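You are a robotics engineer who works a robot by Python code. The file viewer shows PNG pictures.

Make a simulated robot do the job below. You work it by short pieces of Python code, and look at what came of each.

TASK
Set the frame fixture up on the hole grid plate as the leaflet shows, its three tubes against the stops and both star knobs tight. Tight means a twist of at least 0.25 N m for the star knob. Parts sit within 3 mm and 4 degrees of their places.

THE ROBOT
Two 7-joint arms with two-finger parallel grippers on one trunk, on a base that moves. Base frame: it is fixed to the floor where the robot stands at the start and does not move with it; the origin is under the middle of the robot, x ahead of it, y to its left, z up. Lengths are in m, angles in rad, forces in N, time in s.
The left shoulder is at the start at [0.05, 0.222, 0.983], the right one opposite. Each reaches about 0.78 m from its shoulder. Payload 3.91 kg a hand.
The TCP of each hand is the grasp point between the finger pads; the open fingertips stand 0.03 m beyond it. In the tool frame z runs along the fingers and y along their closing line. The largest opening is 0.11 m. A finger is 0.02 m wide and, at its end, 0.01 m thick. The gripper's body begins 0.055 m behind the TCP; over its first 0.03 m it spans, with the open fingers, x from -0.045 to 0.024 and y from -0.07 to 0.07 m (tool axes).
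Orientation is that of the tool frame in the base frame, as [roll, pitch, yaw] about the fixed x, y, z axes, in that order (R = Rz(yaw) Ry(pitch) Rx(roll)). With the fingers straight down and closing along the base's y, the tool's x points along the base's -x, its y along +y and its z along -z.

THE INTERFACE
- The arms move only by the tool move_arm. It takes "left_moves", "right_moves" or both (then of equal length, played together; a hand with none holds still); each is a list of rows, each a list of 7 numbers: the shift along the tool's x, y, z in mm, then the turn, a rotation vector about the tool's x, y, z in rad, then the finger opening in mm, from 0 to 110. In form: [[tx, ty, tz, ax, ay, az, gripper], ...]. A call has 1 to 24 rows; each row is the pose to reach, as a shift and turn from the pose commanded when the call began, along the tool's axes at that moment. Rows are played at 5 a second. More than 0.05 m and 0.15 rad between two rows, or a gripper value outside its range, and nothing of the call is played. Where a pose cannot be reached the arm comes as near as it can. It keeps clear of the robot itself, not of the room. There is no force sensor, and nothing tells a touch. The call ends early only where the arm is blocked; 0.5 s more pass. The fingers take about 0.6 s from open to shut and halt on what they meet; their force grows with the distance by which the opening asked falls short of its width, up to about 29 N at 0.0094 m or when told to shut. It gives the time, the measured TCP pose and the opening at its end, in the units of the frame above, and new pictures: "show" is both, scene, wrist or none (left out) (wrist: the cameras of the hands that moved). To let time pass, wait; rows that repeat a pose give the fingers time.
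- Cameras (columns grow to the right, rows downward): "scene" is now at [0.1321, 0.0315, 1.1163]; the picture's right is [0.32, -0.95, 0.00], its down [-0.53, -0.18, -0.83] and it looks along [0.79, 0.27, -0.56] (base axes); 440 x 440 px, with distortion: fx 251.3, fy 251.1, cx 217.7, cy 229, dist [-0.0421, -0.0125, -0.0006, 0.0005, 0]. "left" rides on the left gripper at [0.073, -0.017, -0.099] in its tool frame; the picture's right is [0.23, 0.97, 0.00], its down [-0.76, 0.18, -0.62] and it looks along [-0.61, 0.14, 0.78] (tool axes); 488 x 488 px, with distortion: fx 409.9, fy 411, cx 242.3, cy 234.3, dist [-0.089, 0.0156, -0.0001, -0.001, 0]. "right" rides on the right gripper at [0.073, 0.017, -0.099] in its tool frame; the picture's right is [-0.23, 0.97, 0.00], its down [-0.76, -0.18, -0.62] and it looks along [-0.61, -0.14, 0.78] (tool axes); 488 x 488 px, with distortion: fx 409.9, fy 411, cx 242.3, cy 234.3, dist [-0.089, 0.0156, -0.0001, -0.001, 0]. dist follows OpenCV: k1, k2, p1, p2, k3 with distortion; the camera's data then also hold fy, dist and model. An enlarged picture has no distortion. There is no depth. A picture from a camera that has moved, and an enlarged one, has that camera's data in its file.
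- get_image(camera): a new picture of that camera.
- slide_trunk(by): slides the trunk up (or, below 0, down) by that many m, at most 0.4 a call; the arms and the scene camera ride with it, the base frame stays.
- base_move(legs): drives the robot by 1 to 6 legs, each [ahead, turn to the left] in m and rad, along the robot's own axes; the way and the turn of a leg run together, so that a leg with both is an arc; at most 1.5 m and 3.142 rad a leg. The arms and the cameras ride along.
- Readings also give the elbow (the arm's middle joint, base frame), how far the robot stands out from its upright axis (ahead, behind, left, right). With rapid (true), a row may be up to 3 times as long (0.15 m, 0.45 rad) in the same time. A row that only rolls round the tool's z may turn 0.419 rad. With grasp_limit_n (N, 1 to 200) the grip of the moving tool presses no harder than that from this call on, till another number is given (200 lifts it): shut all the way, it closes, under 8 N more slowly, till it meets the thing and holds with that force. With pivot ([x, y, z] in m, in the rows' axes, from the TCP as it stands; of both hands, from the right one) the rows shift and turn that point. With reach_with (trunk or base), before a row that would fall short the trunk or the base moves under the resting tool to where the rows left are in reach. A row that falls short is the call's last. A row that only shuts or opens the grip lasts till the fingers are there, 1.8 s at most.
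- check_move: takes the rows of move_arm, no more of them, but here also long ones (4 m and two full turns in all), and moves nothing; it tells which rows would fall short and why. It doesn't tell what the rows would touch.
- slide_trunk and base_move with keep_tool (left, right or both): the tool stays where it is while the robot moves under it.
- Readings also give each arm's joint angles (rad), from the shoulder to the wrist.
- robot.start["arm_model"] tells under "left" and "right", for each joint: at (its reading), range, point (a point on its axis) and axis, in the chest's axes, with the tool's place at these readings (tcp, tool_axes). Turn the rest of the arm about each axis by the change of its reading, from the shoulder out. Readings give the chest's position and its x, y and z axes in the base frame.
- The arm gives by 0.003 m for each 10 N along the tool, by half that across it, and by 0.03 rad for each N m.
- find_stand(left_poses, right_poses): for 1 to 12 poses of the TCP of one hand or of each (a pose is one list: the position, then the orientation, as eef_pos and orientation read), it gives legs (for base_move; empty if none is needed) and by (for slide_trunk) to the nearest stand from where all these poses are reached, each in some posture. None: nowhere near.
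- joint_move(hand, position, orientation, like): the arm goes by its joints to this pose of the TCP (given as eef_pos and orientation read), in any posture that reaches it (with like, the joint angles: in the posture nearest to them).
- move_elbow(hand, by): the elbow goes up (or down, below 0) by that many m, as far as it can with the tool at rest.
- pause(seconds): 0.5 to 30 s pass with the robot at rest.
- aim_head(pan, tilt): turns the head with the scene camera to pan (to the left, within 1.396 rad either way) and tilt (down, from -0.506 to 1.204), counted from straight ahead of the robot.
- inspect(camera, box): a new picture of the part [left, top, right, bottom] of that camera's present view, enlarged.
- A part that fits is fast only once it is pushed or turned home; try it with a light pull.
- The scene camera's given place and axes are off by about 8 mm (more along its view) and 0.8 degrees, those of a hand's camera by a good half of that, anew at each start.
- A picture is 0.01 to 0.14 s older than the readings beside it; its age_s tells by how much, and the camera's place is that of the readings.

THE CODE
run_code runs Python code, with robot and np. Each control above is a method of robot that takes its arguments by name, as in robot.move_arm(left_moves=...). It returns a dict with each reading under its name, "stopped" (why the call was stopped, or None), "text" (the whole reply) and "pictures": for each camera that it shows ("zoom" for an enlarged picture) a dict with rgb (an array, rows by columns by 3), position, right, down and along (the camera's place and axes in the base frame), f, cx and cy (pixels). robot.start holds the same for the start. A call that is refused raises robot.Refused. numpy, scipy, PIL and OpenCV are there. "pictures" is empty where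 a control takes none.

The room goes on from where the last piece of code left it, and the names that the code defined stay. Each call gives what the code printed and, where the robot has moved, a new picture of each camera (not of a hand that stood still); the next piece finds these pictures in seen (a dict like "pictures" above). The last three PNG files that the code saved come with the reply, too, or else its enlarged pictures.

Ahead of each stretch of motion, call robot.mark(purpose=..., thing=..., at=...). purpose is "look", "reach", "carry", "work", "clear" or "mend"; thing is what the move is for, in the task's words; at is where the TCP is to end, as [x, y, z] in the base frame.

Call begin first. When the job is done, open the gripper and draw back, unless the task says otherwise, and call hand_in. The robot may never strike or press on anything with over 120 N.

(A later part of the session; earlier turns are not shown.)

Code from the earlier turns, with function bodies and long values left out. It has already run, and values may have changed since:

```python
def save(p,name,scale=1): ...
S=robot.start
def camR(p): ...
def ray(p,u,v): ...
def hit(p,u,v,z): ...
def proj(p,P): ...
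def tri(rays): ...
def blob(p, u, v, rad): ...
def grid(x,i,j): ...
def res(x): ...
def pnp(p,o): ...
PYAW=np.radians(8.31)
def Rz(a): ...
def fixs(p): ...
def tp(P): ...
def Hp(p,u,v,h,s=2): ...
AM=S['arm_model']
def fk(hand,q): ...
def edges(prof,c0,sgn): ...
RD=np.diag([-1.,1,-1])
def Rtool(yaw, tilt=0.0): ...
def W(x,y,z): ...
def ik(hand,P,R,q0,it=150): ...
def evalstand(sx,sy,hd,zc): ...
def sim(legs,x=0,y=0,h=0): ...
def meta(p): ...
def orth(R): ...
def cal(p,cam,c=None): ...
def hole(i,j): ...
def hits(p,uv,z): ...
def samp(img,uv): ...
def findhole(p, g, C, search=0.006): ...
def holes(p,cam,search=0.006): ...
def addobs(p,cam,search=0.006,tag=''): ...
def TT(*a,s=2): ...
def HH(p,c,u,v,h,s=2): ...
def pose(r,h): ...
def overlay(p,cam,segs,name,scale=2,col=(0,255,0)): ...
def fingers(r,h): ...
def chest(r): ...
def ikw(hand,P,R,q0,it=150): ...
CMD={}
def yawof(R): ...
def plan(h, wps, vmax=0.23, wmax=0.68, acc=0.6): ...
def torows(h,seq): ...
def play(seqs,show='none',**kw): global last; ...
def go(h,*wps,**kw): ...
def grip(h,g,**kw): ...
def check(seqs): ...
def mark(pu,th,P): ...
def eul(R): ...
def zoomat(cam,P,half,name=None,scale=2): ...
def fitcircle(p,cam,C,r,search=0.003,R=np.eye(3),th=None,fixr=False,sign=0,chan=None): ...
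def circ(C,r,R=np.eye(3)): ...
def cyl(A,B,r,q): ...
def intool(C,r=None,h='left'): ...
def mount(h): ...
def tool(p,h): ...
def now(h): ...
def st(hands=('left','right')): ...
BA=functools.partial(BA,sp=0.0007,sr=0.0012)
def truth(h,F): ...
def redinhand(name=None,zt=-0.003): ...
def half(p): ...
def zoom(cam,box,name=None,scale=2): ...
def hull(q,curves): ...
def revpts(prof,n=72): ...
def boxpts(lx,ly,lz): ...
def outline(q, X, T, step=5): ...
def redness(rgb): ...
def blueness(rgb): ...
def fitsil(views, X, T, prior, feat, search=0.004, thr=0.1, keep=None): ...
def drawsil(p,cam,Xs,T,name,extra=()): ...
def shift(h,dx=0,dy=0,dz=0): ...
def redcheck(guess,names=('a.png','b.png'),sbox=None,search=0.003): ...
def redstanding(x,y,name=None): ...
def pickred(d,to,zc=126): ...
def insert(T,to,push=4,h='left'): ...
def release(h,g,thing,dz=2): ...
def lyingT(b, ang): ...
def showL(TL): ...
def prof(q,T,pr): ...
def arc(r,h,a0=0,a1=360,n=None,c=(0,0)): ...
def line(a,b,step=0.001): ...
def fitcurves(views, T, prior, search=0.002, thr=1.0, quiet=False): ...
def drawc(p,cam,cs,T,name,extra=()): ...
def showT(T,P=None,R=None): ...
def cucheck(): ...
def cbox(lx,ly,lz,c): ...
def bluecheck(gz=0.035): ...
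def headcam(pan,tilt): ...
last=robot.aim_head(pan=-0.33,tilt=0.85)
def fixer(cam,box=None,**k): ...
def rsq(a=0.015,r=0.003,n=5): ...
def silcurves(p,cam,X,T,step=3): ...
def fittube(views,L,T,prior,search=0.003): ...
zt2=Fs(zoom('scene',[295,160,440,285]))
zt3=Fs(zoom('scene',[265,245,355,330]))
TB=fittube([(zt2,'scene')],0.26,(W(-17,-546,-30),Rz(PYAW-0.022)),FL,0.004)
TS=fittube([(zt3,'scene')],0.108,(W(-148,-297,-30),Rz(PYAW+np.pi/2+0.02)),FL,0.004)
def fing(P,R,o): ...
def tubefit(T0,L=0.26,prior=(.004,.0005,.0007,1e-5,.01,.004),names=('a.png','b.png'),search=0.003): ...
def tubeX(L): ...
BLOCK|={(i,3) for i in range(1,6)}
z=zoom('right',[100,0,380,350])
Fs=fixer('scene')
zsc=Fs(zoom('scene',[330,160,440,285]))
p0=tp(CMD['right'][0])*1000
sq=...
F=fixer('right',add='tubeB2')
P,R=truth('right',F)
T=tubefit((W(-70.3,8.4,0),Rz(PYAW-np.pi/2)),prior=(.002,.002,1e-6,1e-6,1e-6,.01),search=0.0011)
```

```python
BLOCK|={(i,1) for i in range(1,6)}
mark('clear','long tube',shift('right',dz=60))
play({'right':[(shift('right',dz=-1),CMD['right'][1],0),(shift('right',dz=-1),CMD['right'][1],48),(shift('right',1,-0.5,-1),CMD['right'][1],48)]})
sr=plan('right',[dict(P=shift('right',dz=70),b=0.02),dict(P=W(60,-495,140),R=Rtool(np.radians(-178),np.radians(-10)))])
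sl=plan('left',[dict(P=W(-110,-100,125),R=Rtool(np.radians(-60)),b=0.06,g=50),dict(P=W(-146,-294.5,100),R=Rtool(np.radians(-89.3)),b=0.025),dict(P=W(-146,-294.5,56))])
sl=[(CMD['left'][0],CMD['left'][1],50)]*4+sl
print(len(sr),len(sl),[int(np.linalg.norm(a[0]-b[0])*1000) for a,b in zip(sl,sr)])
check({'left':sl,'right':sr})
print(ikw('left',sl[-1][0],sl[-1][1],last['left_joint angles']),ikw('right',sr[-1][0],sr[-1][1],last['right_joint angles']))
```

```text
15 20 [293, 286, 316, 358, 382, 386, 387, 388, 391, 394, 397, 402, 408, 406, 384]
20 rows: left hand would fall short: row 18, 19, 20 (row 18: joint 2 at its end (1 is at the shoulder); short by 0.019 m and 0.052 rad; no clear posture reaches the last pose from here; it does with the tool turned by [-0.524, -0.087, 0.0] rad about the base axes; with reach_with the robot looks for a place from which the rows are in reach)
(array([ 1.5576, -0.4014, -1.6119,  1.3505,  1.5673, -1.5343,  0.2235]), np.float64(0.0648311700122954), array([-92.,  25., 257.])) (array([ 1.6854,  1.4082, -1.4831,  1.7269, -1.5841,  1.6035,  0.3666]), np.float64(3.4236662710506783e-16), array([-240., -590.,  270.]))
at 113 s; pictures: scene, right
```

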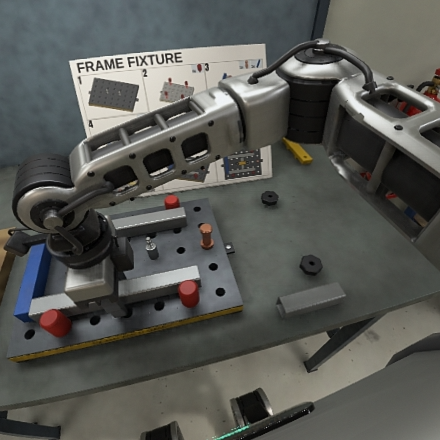

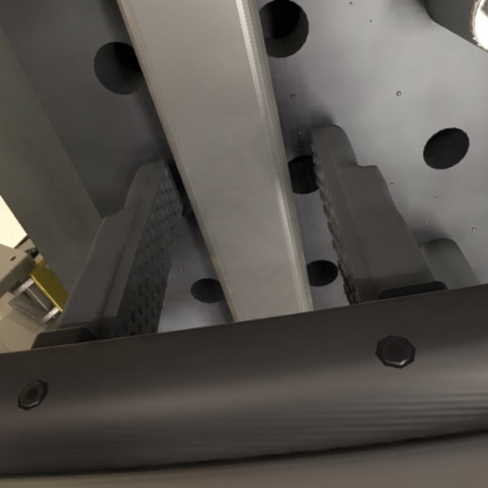

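```python
qq=np.array(AM['right']['at']);qq[3]=2.513;pts=fk('right',qq)[2];print('min wrist distance',np.linalg.norm(pts[5]-pts[1]))
c,Rb=chest(last);print('right shoulder',tp(Rb@[0.05,-0.2222,0]+c))
for tl in(-20,-30,-40):
    Rs=Rtool(np.radians(-89.5),np.radians(tl));G=W(-146.5,-294.5,-20)-Rs[:,2]*0.0297
    Rp=Rtool(-np.pi,np.radians(tl));Gp=W(0,0,10)-Rp[:,2]*0.0297
    print(tl,ikw('right',G,Rs,last['right_joint angles']),ikw('right',G+[0,0,0.045],Rs,last['right_joint angles'])[1],ikw('right',Gp,Rp,last['right_joint angles']))
    sq=plan('right',[dict(P=shift('right',dz=70),b=0.02),dict(P=G+Rz(PYAW)@[0.05,0,0.095],R=Rs,b=0.02),dict(P=G+[0,0,0.04]),dict(P=G)])
    check({'right':sq})
```

```text
min wrist distance 0.21921833762116621
right shoulder [-0.3314 -0.3063  0.2606]
-20 (array([ 0.9217,  1.6183, -1.3185,  2.5133, -1.6889,  1.0324, -0.5998]), np.float64(0.017071912247281613), array([-299., -603.,  261.])) 0.03647360532094977 (array([ 1.6971,  0.0458, -1.8328,  1.7706, -1.8418,  1.3837,  1.8621]), np.float64(1.8572491016592406e-16), array([ -37., -276.,  293.]))
14 rows: right hand would fall short: row 10, 11, 12, 13, 14 (row 10: joint 4 at its end (1 is at the shoulder); short by 0.005 m and 0.0 rad; the last pose is in reach with the trunk moved by 0.05 m; with reach_with the robot looks for a place from which the rows are in reach)
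-30 (array([ 0.8428,  1.7224, -1.3332,  2.4777, -1.4675,  0.8195, -0.9025]), np.float64(1.099252697588016e-16), array([-323., -604.,  281.])) 0.00754737855124121 (array([ 1.7017,  0.0043, -1.8808,  1.8575, -2.0241,  1.4449,  2.0252]), np.float64(3.0613611374512384e-16), array([ -38., -264.,  293.]))
14 rows: every row is in reach
-40 (array([ 0.7746,  1.7712, -1.3706,  2.387 , -1.1397,  0.6913, -1.2945]), np.float64(3.02813589312183e-16), array([-332., -603.,  292.])) 3.34981139522048e-16 (array([ 1.6919, -0.0543, -1.9412,  1.9152, -2.1949,  1.5408,  2.1686]), np.float64(3.6621518584575576e-16), array([ -41., -247.,  289.]))
14 rows: every row is in reach
at 113 s; pictures: scene
```

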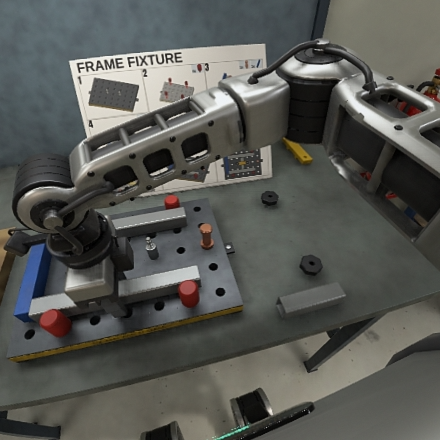

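```python
m_,A_=mount('right');Rr=Rtool(np.radians(-1.7));pc=dict(meta(S['pictures']['right']));pc['position']=W(-15,-544,53)+Rr@m_;pc['right'],pc['down'],pc['along']=A_@Rr.T
print('rack foot',tp(hit(pc,15,200,0.0)),'wall',tp(hit(pc,80,205,0.0)))
o_,d_=ray(cal(zt2,'scene'),380,130);print('post ray',[ (tp(o_+d_*s)*1000).round() for s in(0.8,1.0,1.2)])
assert tp(hit(pc,15,200,0.0))[1]<-0.75
Rs=Rtool(np.radians(-89.5),np.radians(-35));G=W(-146,-294+6,-19)-Rs[:,2]*0.0297
sq=plan('right',[dict(P=shift('right',dz=70),b=0.02,g=46),dict(P=G+Rz(PYAW)@[0.045,0,0.09],R=Rs,b=0.025),dict(P=G+[0,0,0.04])])
check({'right':sq})
mark('reach','short tube',G)
play({'right':sq});st(['right'])
z=zoom('right',[60,0,420,350]);P,R=tool(z,'right')
drawsil(z,'right',[tubeX(.106)],(W(-146,-294,-29),TS[1]),'a.png')
Fs=fixer('scene');zsc=Fs(zoom('scene',[255,230,365,340]))
drawsil(zsc,'scene',[tubeX(.106)],(W(-146,-294,-29),TS[1]),'b.png',fing(P,R,last['right_opening']))
```

```text
rack foot [ 0.3949 -1.3781 -0.8781] wall [ 0.466  -1.1877 -0.8781]
post ray [array([  45., -711.,  -24.]), array([ 128., -862., -125.]), array([  211., -1014.,  -226.])]
11 rows: every row is in reach
right t=116.0 at [-144.9 -302.9   43.9] yaw -89.6 lag [ 0.98  2.14 -1.45] [-2.5 -3.1 -2.3] | read [ 1.3  1.9 -0.9] open 45.8 q [ 1.31  1.78 -1.64  2.5  -1.29  0.93 -0.98] 
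scene holes 10 e [-0.41 -0.27  0.23  0.34 -0.34  0.24]
at 116 s; pictures: scene, right, a.png, b.png
```

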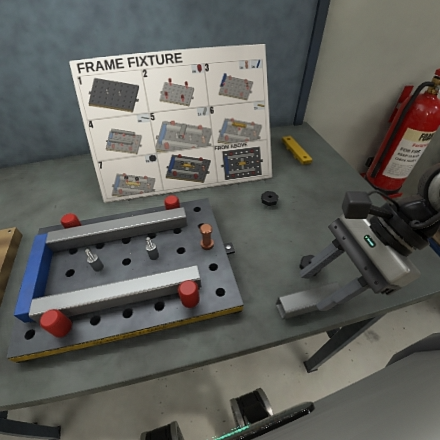

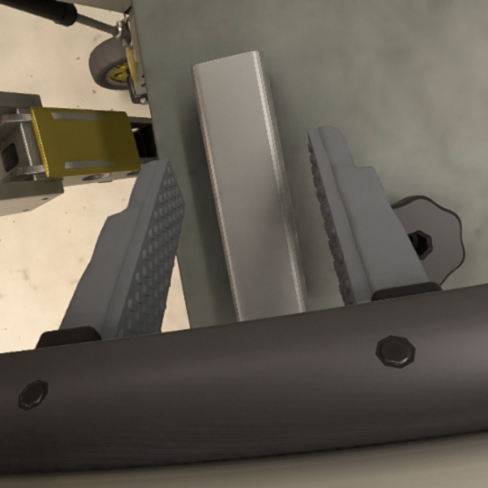

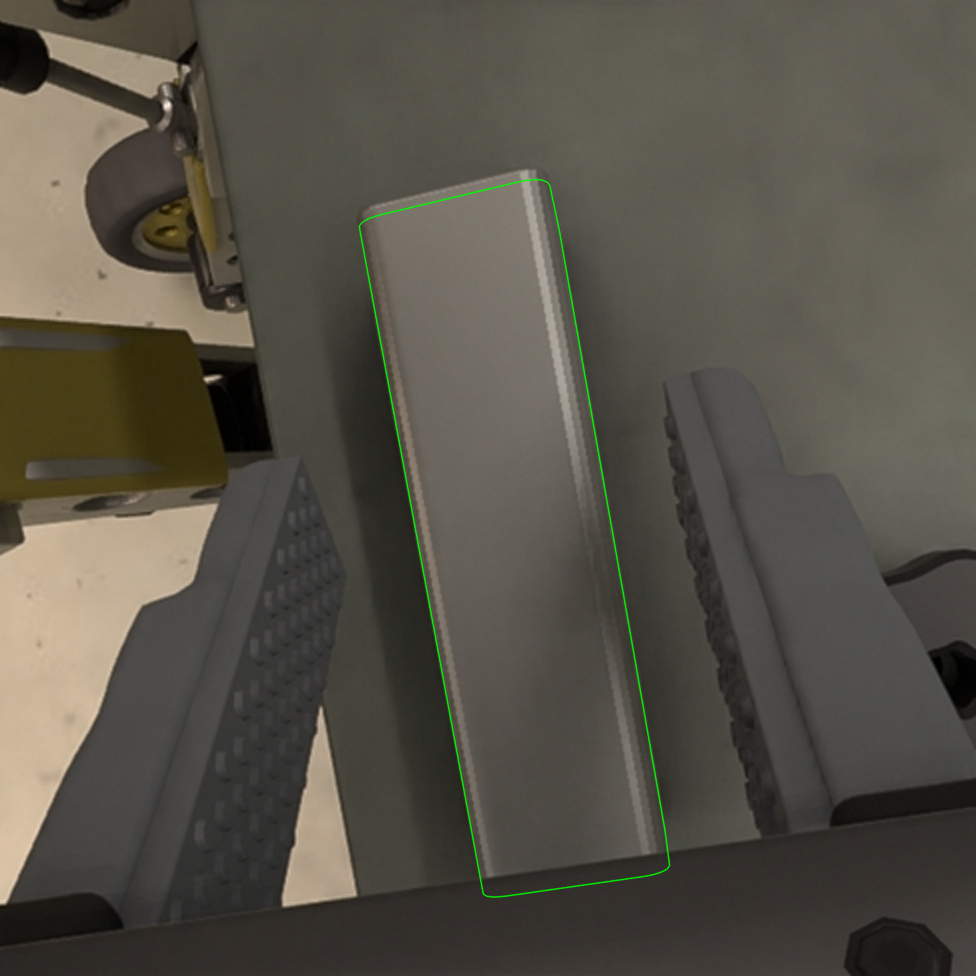

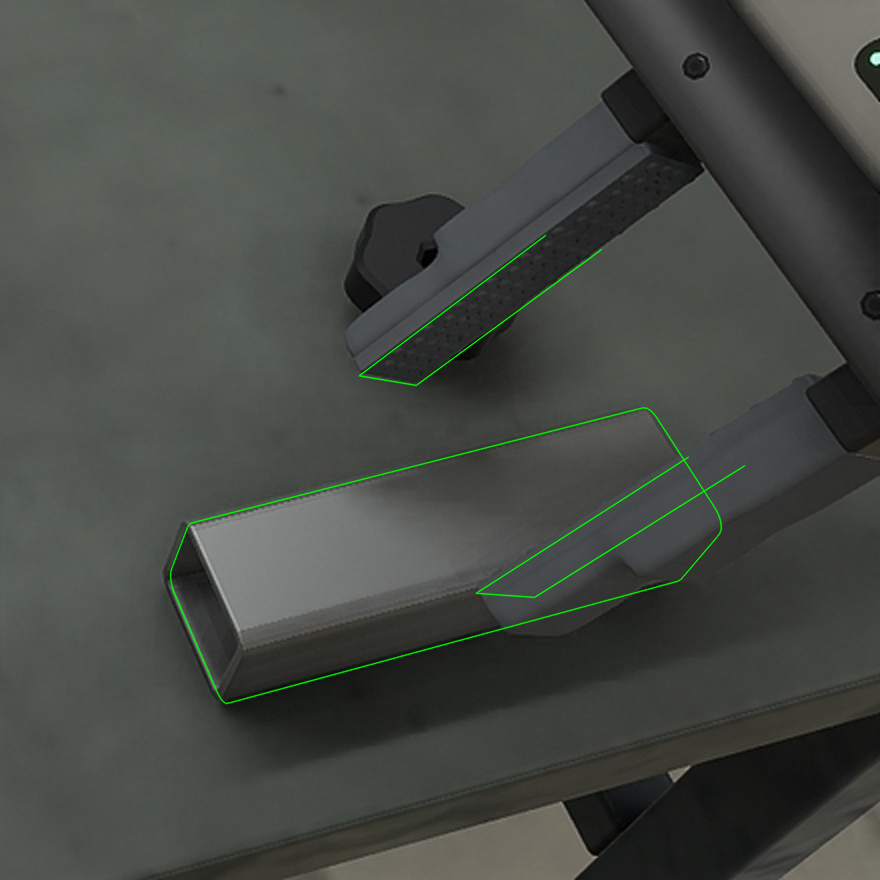

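```python
for h_ in(0,1,2): print(h_,[HH(zt3,'scene',u,v,h_).tolist() for u,v in((143,526),(202,655),(697,387),(776,508))])
go('right',dict(P=shift('right',-1.2,0,-39.5),v=0.1))
grip('right',0);st(['right']);assert 0.028<last['right_opening']<0.0315
Rp=Rtool(-np.pi,np.radians(-35));Gp=W(6,0,11+42)-Rp[:,2]*0.0297
p0=tp(CMD['right'][0])*1000
sq=plan('right',[dict(P=shift('right',dz=14),v=0.06),dict(P=W(p0[0]+8,p0[1],p0[2]+42),b=0.015),dict(P=W(p0[0]+55,p0[1]+30,108),b=0.03),dict(P=Gp+[0,0,0.035],R=Rp,b=0.02),dict(P=Gp,v=0.1)],vmax=0.2,wmax=0.66,acc=0.4)
check({'right':sq})
```

```text
0 [[-133.2, -241.0, 0.0], [-156.7, -241.3, 0.0], [-133.0, -346.1, 0.0], [-156.9, -346.5, 0.0]]
1 [[-133.7, -240.7, 1.0], [-157.0, -241.0, 1.0], [-133.4, -345.5, 1.0], [-157.2, -345.9, 1.0]]
2 [[-134.1, -240.3, 2.0], [-157.4, -240.6, 2.0], [-133.8, -344.9, 2.0], [-157.5, -345.3, 2.0]]
right t=117.6 at [-147.4 -304.1    6.3] yaw -89.6 lag [-0.33  0.93  0.5 ] [-2.7 -0.7 -2.3] | read [0.  1.2 2.2] open 29.6 q [ 1.23  1.74 -1.72  2.45 -1.39  0.81 -1.01] 
19 rows: right hand would fall short: row 9, 10 (row 9: joint 4 at its end (1 is at the shoulder); short by 0.023 m and 0.14 rad; another posture of the arm reaches the last pose; with reach_with the robot looks for a place from which the rows are in reach)
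at 118 s; pictures: scene, right
```

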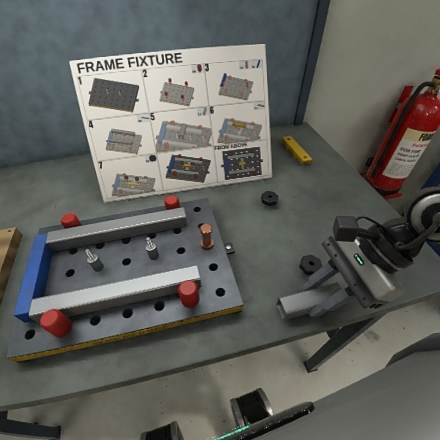

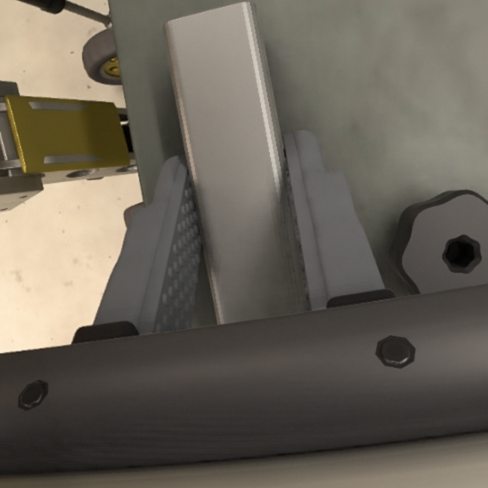

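```python
sq=plan('right',[dict(P=shift('right',dz=14),v=0.06),dict(P=W(p0[0]+10,p0[1],p0[2]+42),b=0.015),dict(P=W(-65,-270,116),b=0.04),dict(P=W(-15,-130,116),R=Rtool(np.radians(-120),np.radians(-35)),b=0.04),dict(P=Gp+[0,0,0.035],R=Rp,b=0.02),dict(P=Gp,v=0.1)],vmax=0.2,wmax=0.66,acc=0.4)
txt=robot.check_move(right_moves=torows('right',sq[:24]))['text'];print(len(sq),txt);assert 'every row' in txt
mark('carry','short tube',Gp-[0,0,0.042])
play({'right':sq});st(['right'])
F=fixer('right',add='short');P,R=truth('right',F);Fs=fixer('scene')
z=F(zoom('right',[60,0,420,350]));zsc=Fs(zoom('scene',[60,190,190,320]))
T0=(P+R@[0,0,0.0297]+Rz(PYAW)@[-0.005,0,-0.011],Rz(PYAW));showT(T0)
drawsil(z,'right',[tubeX(.1055)],T0,'a.png');drawsil(zsc,'scene',[tubeX(.1055)],T0,'b.png')
```

```text
20 every row is in reach
right t=122.1 at [-9.  -1.1 75.9] yaw -179.9 lag [ 2.05 -1.09 -1.41] [ 0.3 -5.2  1.1] | read [ 2.2  0.3 -0.6] open 29.7 q [ 1.53  0.05 -1.66  1.9  -2.21  1.72  1.91] 
right holes 1 e [-1.24  1.18 -0.44 -0.61 -0.76 -0.26]
right true [-9.95  0.37 76.61] yaw -179.92 lag [ 1.09  0.37 -0.72] [ 1.2 -4.8  1.4]
scene holes 8 e [-0.4  -0.27  0.22  0.41 -0.25  0.29]
at [ 2.2   0.42 41.36] rpy [0. 0. 0.]
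at 122 s; pictures: scene, right, a.png, b.png
```

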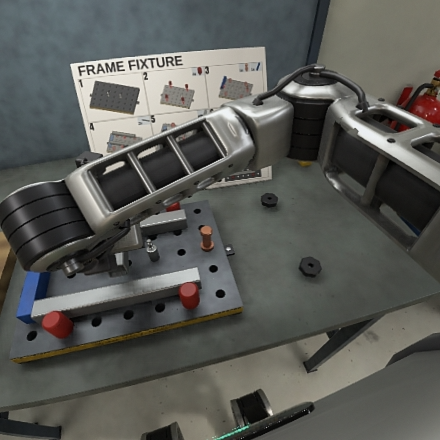

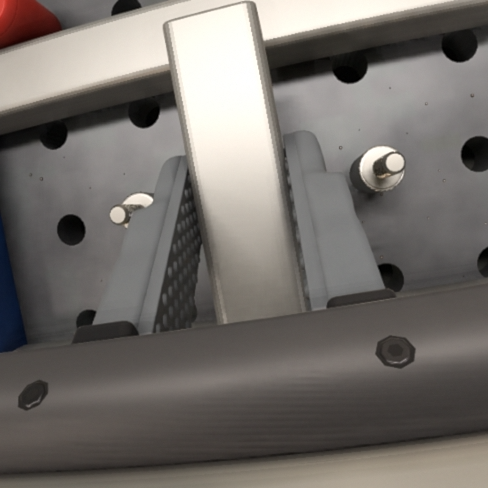

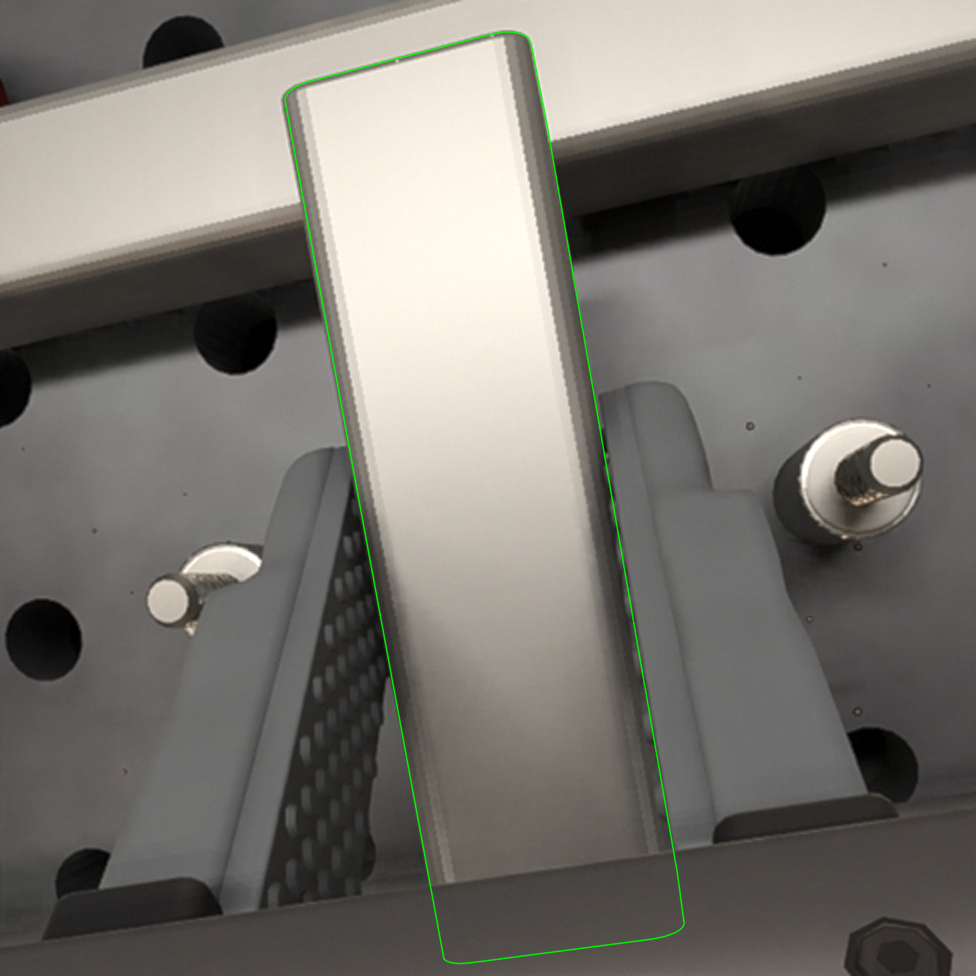

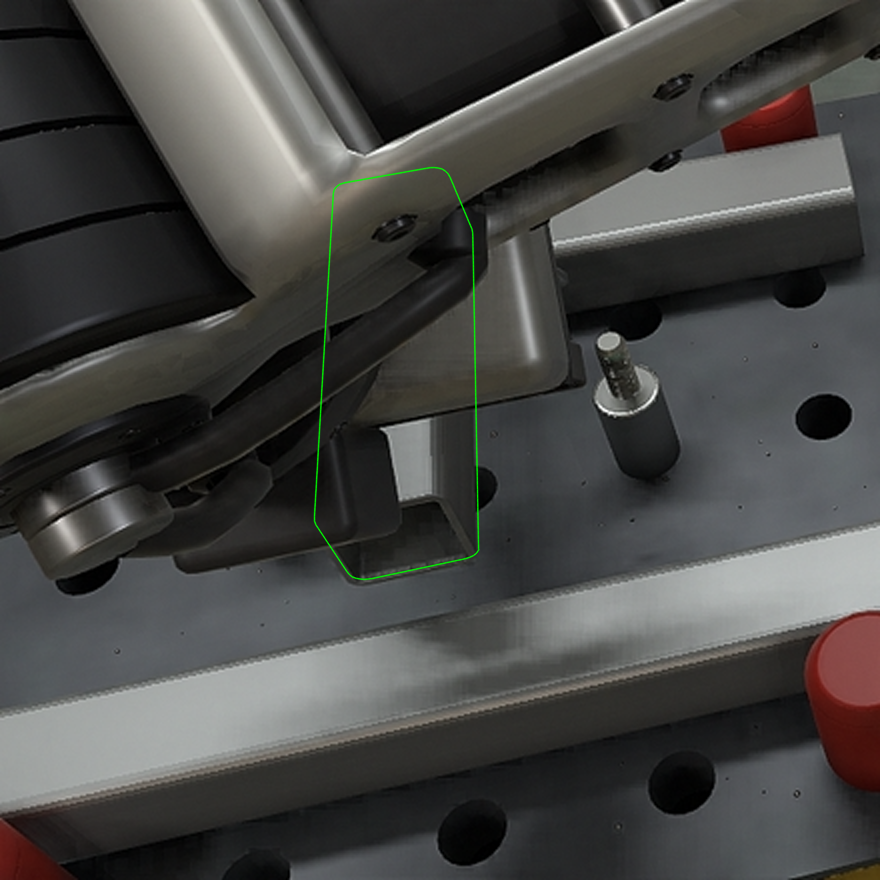

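```python
go('right',dict(P=shift('right',-1.7,-0.3,-7),v=0.04),dict(P=shift('right',-1.7,-0.3,-18),v=0.025),dict(P=shift('right',-1.7,-0.3,-42.3),v=0.04));st(['right'])
F=fixer('right',add='short2');P,R=truth('right',F);Fs=fixer('scene')
z=F(zoom('right',[60,0,420,350]));zsc=Fs(zoom('scene',[60,200,190,330]))
T0=(W(0,0,0),Rz(PYAW));showT(T0,P,R)
ex=[circ(W(0,y,49),0.003) for y in(-50,50)]
drawsil(z,'right',[tubeX(.106)],T0,'a.png',ex);drawsil(zsc,'scene',[tubeX(.106)],T0,'b.png',ex)
```

```text
right t=123.8 at [-10.1  -0.8  35.2] yaw -179.9 lag [ 2.62 -0.53  0.19] [ 0.4 -3.9  1.3] | read [ 1.9 -0.7  0.7] open 29.7 q [ 1.46  0.04 -1.74  1.87 -2.3   1.67  1.94] 
right holes 1 e [-0.25  0.85 -0.15 -0.38 -0.16 -0.21]
right true [-10.94  -0.43  35.46] yaw -179.91 lag [ 1.79 -0.13  0.43] [ 0.6 -3.6  1.6]
scene holes 7 e [-0.45 -0.3   0.25  0.49 -0.29  0.27]
at [0. 0. 0.] rpy [0. 0. 0.] in tool [-11.5   -0.39  35.29]
at 124 s; pictures: scene, right, a.png, b.png
```

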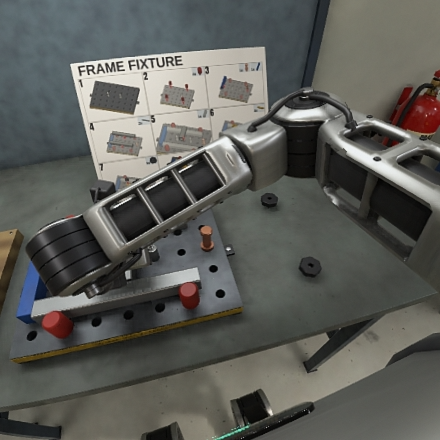

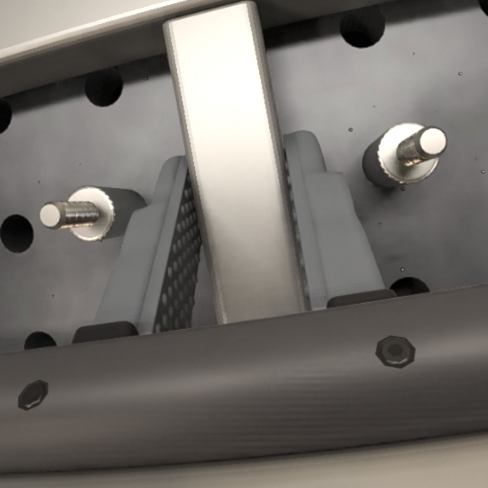

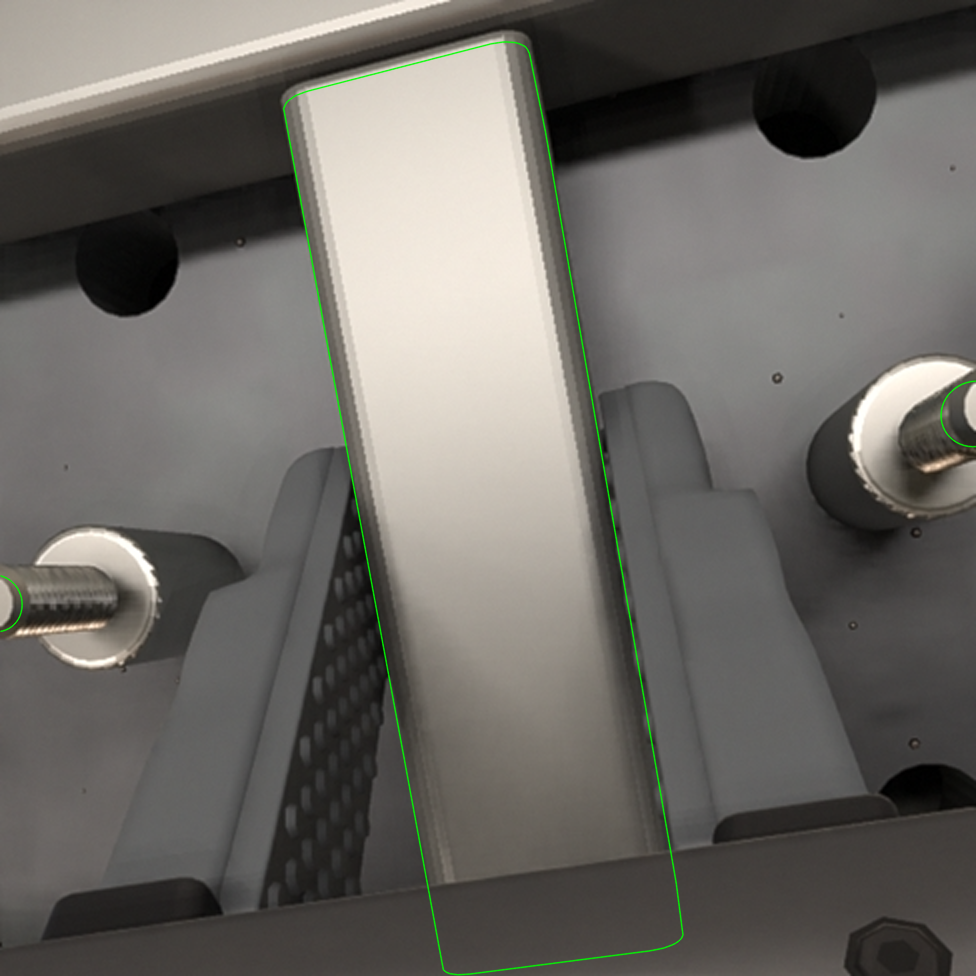

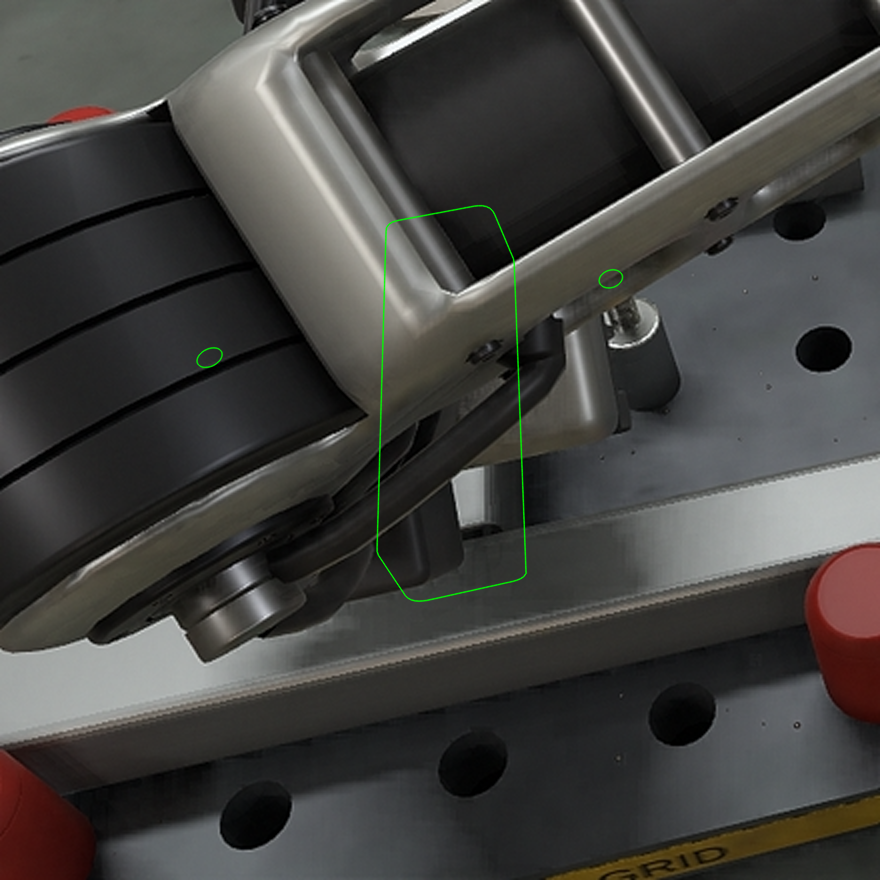

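```python
BLOCK|={(3,2)}
Rc_=Rtool(np.radians(-178.2),np.radians(-35));Gc=W(300,-480,22)-Rc_[:,2]*0.0297
mark('clear','short tube',shift('right',dz=60))
play({'right':[(shift('right',dz=0.5),CMD['right'][1],41)]*2})
sq=plan('right',[dict(P=shift('right',dz=75),b=0.025),dict(P=W(70,-470,105),R=Rc_,b=0.09,g=50),dict(P=Gc+[0,0,0.025],b=0.02),dict(P=Gc)])
txt=robot.check_move(right_moves=torows('right',sq[:24]))['text'];print(len(sq),txt);assert 'every row' in txt
mark('reach','yellow clamp bar',Gc-[0,0,0.04])
play({'right':sq});st(['right'])
z=zoom('right',[100,0,400,330]);P,R=tool(z,'right');Fs=fixer('scene');zsc=Fs(zoom('scene',[265,115,335,185]))
CL=boxpts([-.064,.064],[-.014,.014],[-0.010,0])
T0=(W(295,-480,-13),Rz(PYAW+np.radians(1.8)))
CLh=[arc(0.005,0,c=(s*0.05,0)) for s in(1,-1)]
drawsil(z,'right',[CL],T0,'a.png',[c_@T0[1].T+T0[0] for c_ in CLh]);drawsil(zsc,'scene',[CL],T0,'b.png',[c_@T0[1].T+T0[0] for c_ in CLh]+fing(P,R,0.05))
```

```text
18 every row is in reach
right t=128.7 at [ 283.7 -481.1   43.8] yaw -178.3 lag [ 0.71 -0.61 -2.49] [ 0.7 -0.9 -2.5] | read [-0.  -0.6 -0.3] open 49.7 q [ 1.45  0.89 -1.6   0.96 -1.66  0.83  0.16] 
scene holes 9 e [-0.45 -0.21  0.25  0.43 -0.23  0.18]
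at 129 s; pictures: scene, right, a.png, b.png
```

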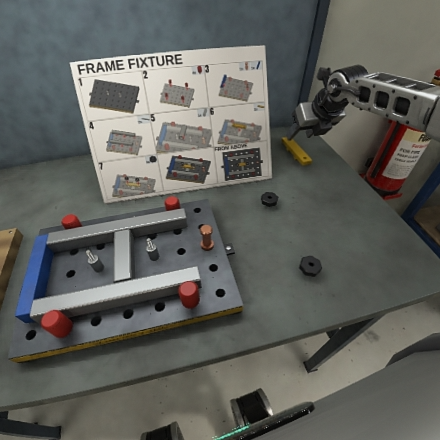

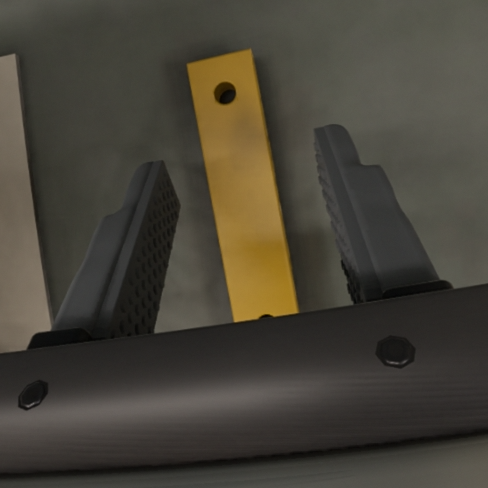

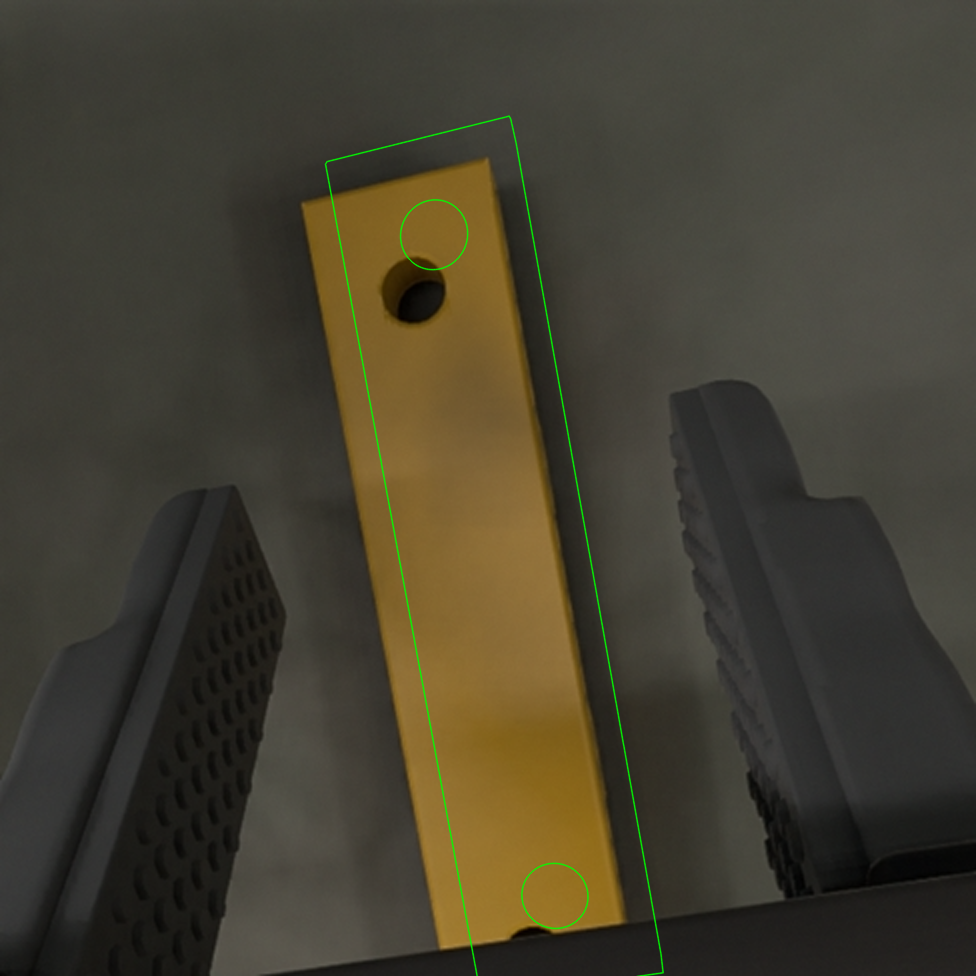

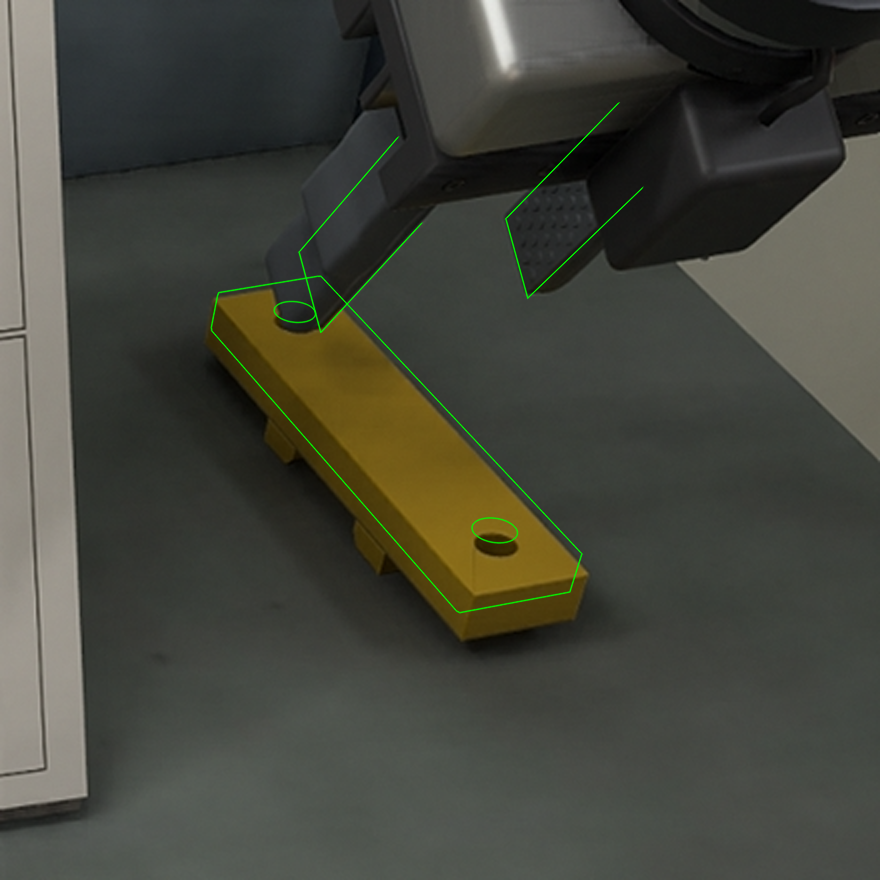

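```python
print('far left top',TT((z,'right',302,204),(zsc,'scene',215,299)))
def yellow(rgb): g=np.asarray(rgb).astype(float);return (g[...,0]-g[...,2])/(g.sum(2)+30)
for th in(0.010,0.012):
  for L in(0.065,0.066,0.067):
    CL=boxpts([-L,L],[-.014,.014],[-th,0]);print(th,L,end='')
    T=fitsil([(z,'right'),(zsc,'scene')],CL,(W(288,-475.3,-11),Rz(PYAW+np.radians(1.6))),[.003,.003,.003,1e-5,1e-5,.02],yellow,search=0.003)
CL=boxpts([-.066,.066],[-.014,.014],[-0.012,0])
T=fitsil([(z,'right'),(zsc,'scene')],CL,(W(288,-475.3,-11),Rz(PYAW+np.radians(1.6))),[.003,.003,.003,1e-5,1e-5,.02],yellow,search=0.003);showT(T,P,R)
C,rr,ql=fitcircle(z,'right',T[0]+T[1]@[0.05,0,0],0.0047,search=0.0015);print('hole',T[1].T@(C-T[0])*1000,rr,ql)
for n,uv in dict(lug1=(283,462),lug1b=(264,440),lug2=(378,574),lug2b=(353,545)).items():
    o_,d_=ray(cal(zsc,'scene'),uv[0]/2,uv[1]/2);o_=T[1].T@(o_-T[0]);d_=T[1].T@d_;print(n,(o_+d_*(0.014-o_[1])/d_[1])*1000)
CLh=[arc(0.00475,0,c=(s*0.05,0)) for s in(1,-1)]
drawsil(z,'right',[CL],T,'a.png',[c_@T[1].T+T[0] for c_ in CLh]);drawsil(zsc,'scene',[CL],T,'b.png',[c_@T[1].T+T[0] for c_ in CLh])
```

```text
far left top (array([ 352.3, -460.1,  -10.9]), [0.1, 0.1])
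0.01 0.065  fit: inliers 166 of [166, 60] [214, 108] moved [ 0.19 -0.33  0.25 -0.    0.    1.01]
0.01 0.066  fit: inliers 169 of [167, 62] [216, 109] moved [-0.83 -0.35  0.25 -0.    0.    1.29]
0.01 0.067  fit: inliers 170 of [167, 71] [219, 111] moved [-1.8  -0.33  0.24 -0.    0.    1.21]
0.012 0.065  fit: inliers 177 of [169, 74] [214, 109] moved [ 0.22 -0.32  0.2  -0.    0.    1.08]
0.012 0.066  fit: inliers 188 of [169, 91] [216, 111] moved [-0.83 -0.32  0.19 -0.   -0.    1.02]
0.012 0.067  fit: inliers 191 of [169, 91] [219, 112] moved [-1.76 -0.32  0.22 -0.    0.    0.86]
  fit: inliers 188 of [169, 91] [216, 111] moved [-0.83 -0.32  0.19 -0.   -0.    1.02]
at [ 287.18 -475.65  -10.81] rpy [-0.   -0.    1.66] in tool [-28.4   -5.36  46.84]
hole [49.8134 -0.2735 -0.    ] 0.004748093981584354 1.0
lug1 [ 18.9804  14.     -17.9375]
lug1b [ 29.3017  14.     -18.006 ]
lug2 [-30.2051  14.     -18.0245]
lug2b [-17.713  14.    -18.101]
at 129 s; pictures: a.png, b.png
```

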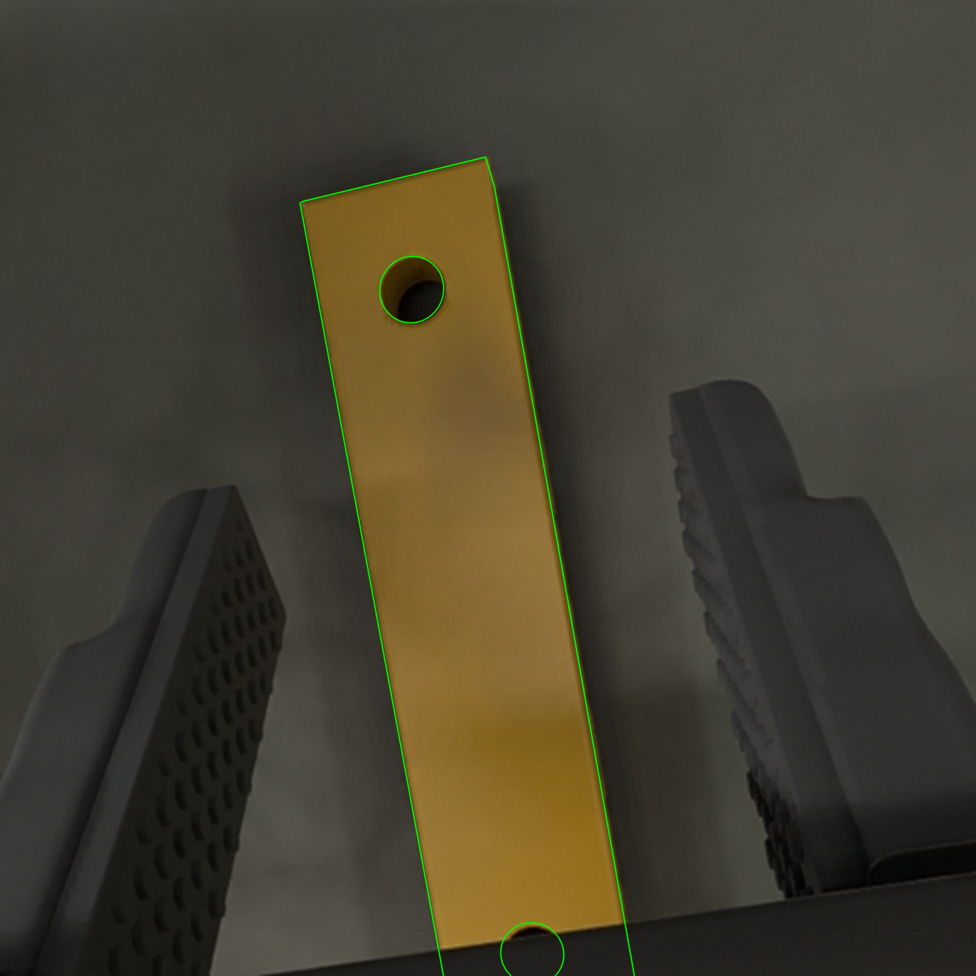

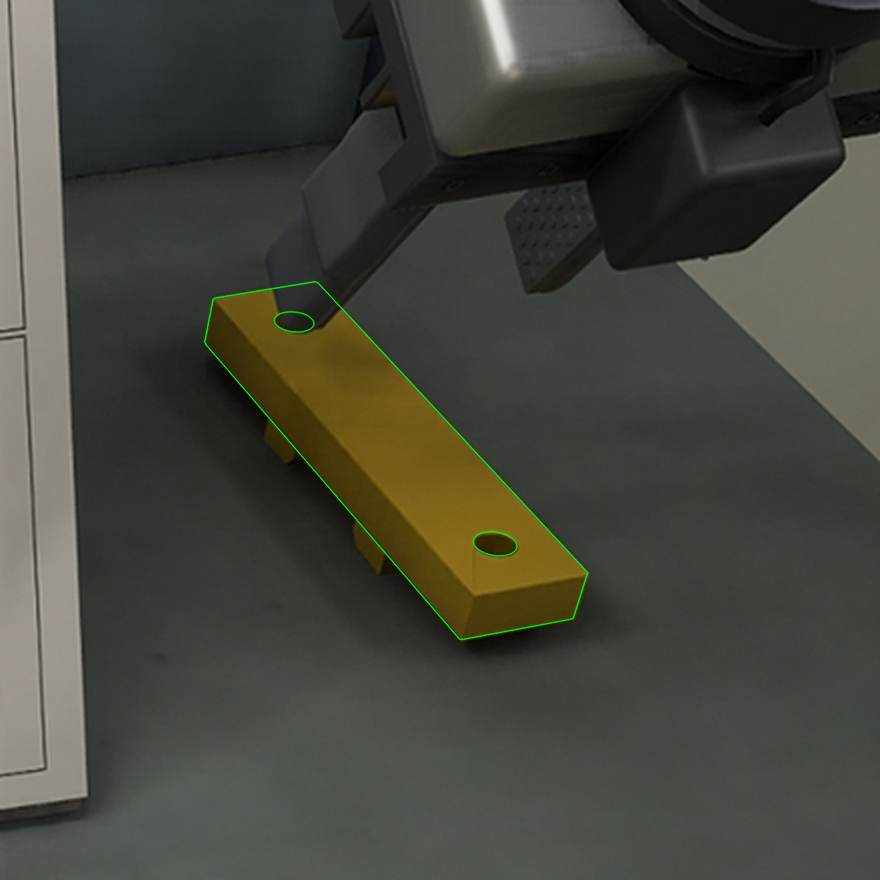

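```python
Rg=Rtool(np.radians(-178.2+0.0),np.radians(-35));Pg=T[0]+T[1]@[0.0055,0,-0.0052]-Rg[:,2]*0.0297;dP=Pg-P;print(Rz(PYAW).T@dP*1000)
go('right',dict(P=CMD['right'][0]+dP*[0.9,0.9,0.4],R=Rg,v=0.1,b=0.005),dict(P=CMD['right'][0]+dP+[0,0,-0.0003],v=0.06))
grip('right',0);st(['right']);assert 0.025<last['right_opening']<0.0295
def clampinhand(F=lambda p:p,name='a.png'):
    z=F(zoom('right',[110,0,400,330]));P,R=tool(z,'right');Rf=R@Rtool(np.pi,np.radians(-35)).T@Rz(PYAW)
    T0=(P+R@[0,0,0.0297]+Rf@[-0.0055,0,0.0052],Rf)
    cs=[arc(0.00475,0,c=(0.05,0)),line([.066,-.014,0],[.066,.014,0],0.0005),line([.018,.014,0],[.066,.014,0]),line([.018,-.014,0],[.066,-.014,0])]
    T=fitcurves([(z,'right',cs)],T0,[.003,.001,.002,.003,.01,.01],search=0.002);showT(T,P,R)
    if name: drawc(z,'right',cs,T,name,[circ(W(0,y,50.5),0.003) for y in(-50,50)])
    return T,P,R
T,P,R=clampinhand()
```

```text
[ -8.0326   5.1266 -35.5174]
right t=130.5 at [ 276.  -476.6    9.6] yaw -178.4 lag [ 1.09 -1.17 -0.87] [ 0.7 -0.5 -3.2] | read [ 0.5 -1.1 -0.2] open 27.9 q [ 1.39  0.89 -1.61  0.98 -1.69  0.75  0.21] 
  fit: inliers 203 of [243] moved [-1.57 -0.45  1.47 -0.18  9.46  3.28]
at [ 286.01 -476.73   -8.01] rpy [0.03 0.51 1.81] in tool [-1.97  0.45 20.18]
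at 131 s; pictures: scene, right, a.png
```

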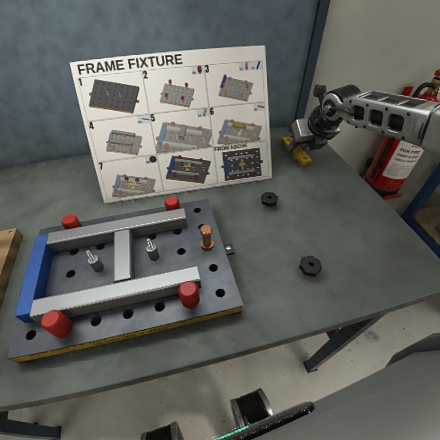

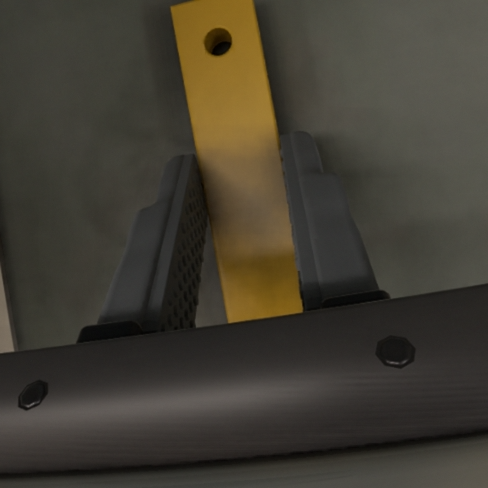

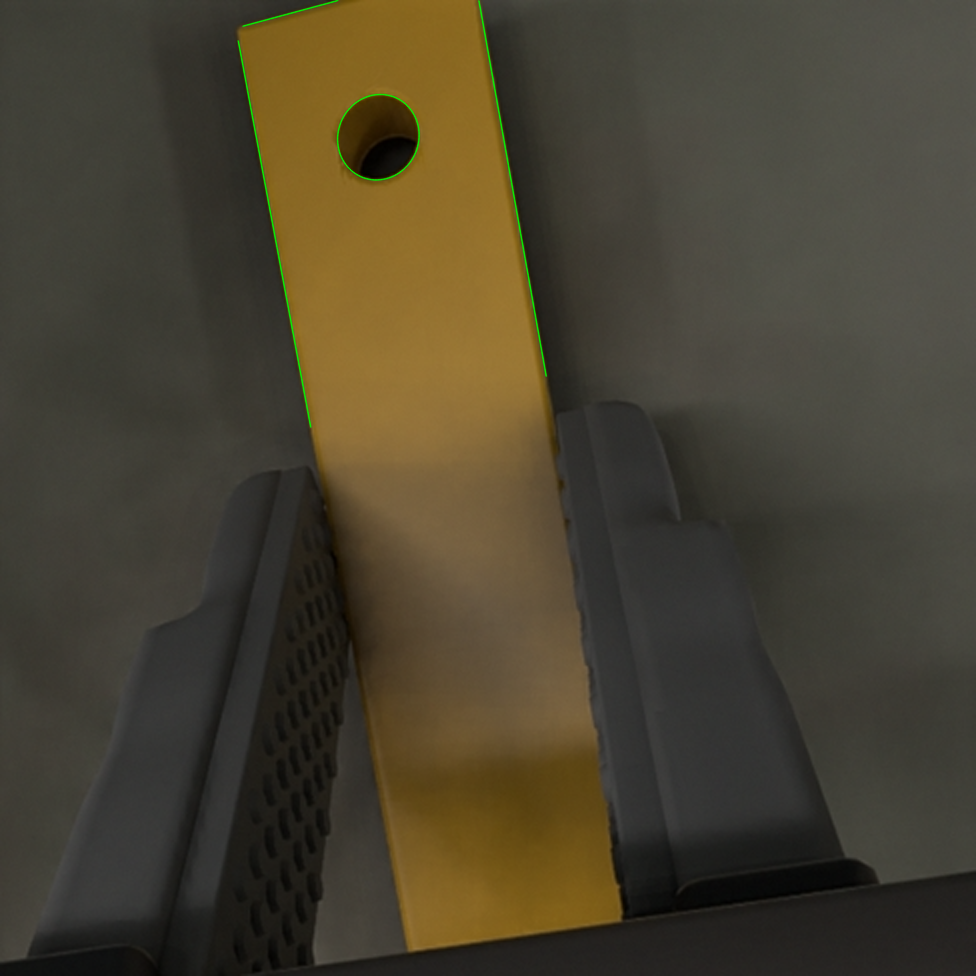

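```python
gt=np.array([-0.0015,0.0004,0.0208])
Rk=Rtool(-np.pi/2,np.radians(-35));Pk=W(-0.5,0.3,74)-Rk@gt
p0=tp(CMD['right'][0])*1000
sq=plan('right',[dict(P=shift('right',dz=12),v=0.05),dict(P=W(p0[0]-15,p0[1],75),b=0.03),dict(P=W(70,-440,112),b=0.08),dict(P=Pk+[0,0,0.025],R=Rk,b=0.015),dict(P=Pk,v=0.1)],vmax=0.22,wmax=0.68,acc=0.4)
step=2;txt=robot.check_move(right_moves=torows('right',sq[::-1][::step][::-1]))['text'];print(len(sq),txt);assert 'every row' in txt
mark('carry','yellow clamp bar',Pk-[0,0,0.031])
play({'right':sq});st(['right'])
F=fixer('right',add='clamp');P,R=truth('right',F)
T,P,R=clampinhand(F)
Fs=fixer('scene');zsc=Fs(zoom('scene',[65,190,185,300]))
drawsil(zsc,'scene',[CL],T,'b.png',[c_@T[1].T+T[0] for c_ in CLh]+[circ(W(0,y,50.5),0.003) for y in(-50,50)])
```

```text
21 every row is in reach
right t=135.1 at [  0.6 -10.7  89.2] yaw -90.3 lag [ 1.48 -0.31 -2.66] [-4.9 -0.  -4.5] | read [ 1.1  0.5 -1. ] open 27.9 q [ 1.55  0.48 -1.59  1.87 -1.53  0.94 -0.12] 
right holes 0 e [0. 0. 0. 0. 0. 0.]
right true [  0.58 -10.71  89.24] yaw -90.26 lag [ 1.48 -0.31 -2.66] [-4.9 -0.  -4.5]
  fit: inliers 204 of [243] moved [-1.43 -0.25  0.77  0.09  4.89  0.32]
at [ 0.88 -0.7  70.84] rpy [ 0.    0.56 89.76] in tool [-2.25  0.25 20.83]
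scene holes 9 e [-0.42 -0.25  0.29  0.44 -0.3   0.19]
at 135 s; pictures: scene, right, a.png, b.png
```

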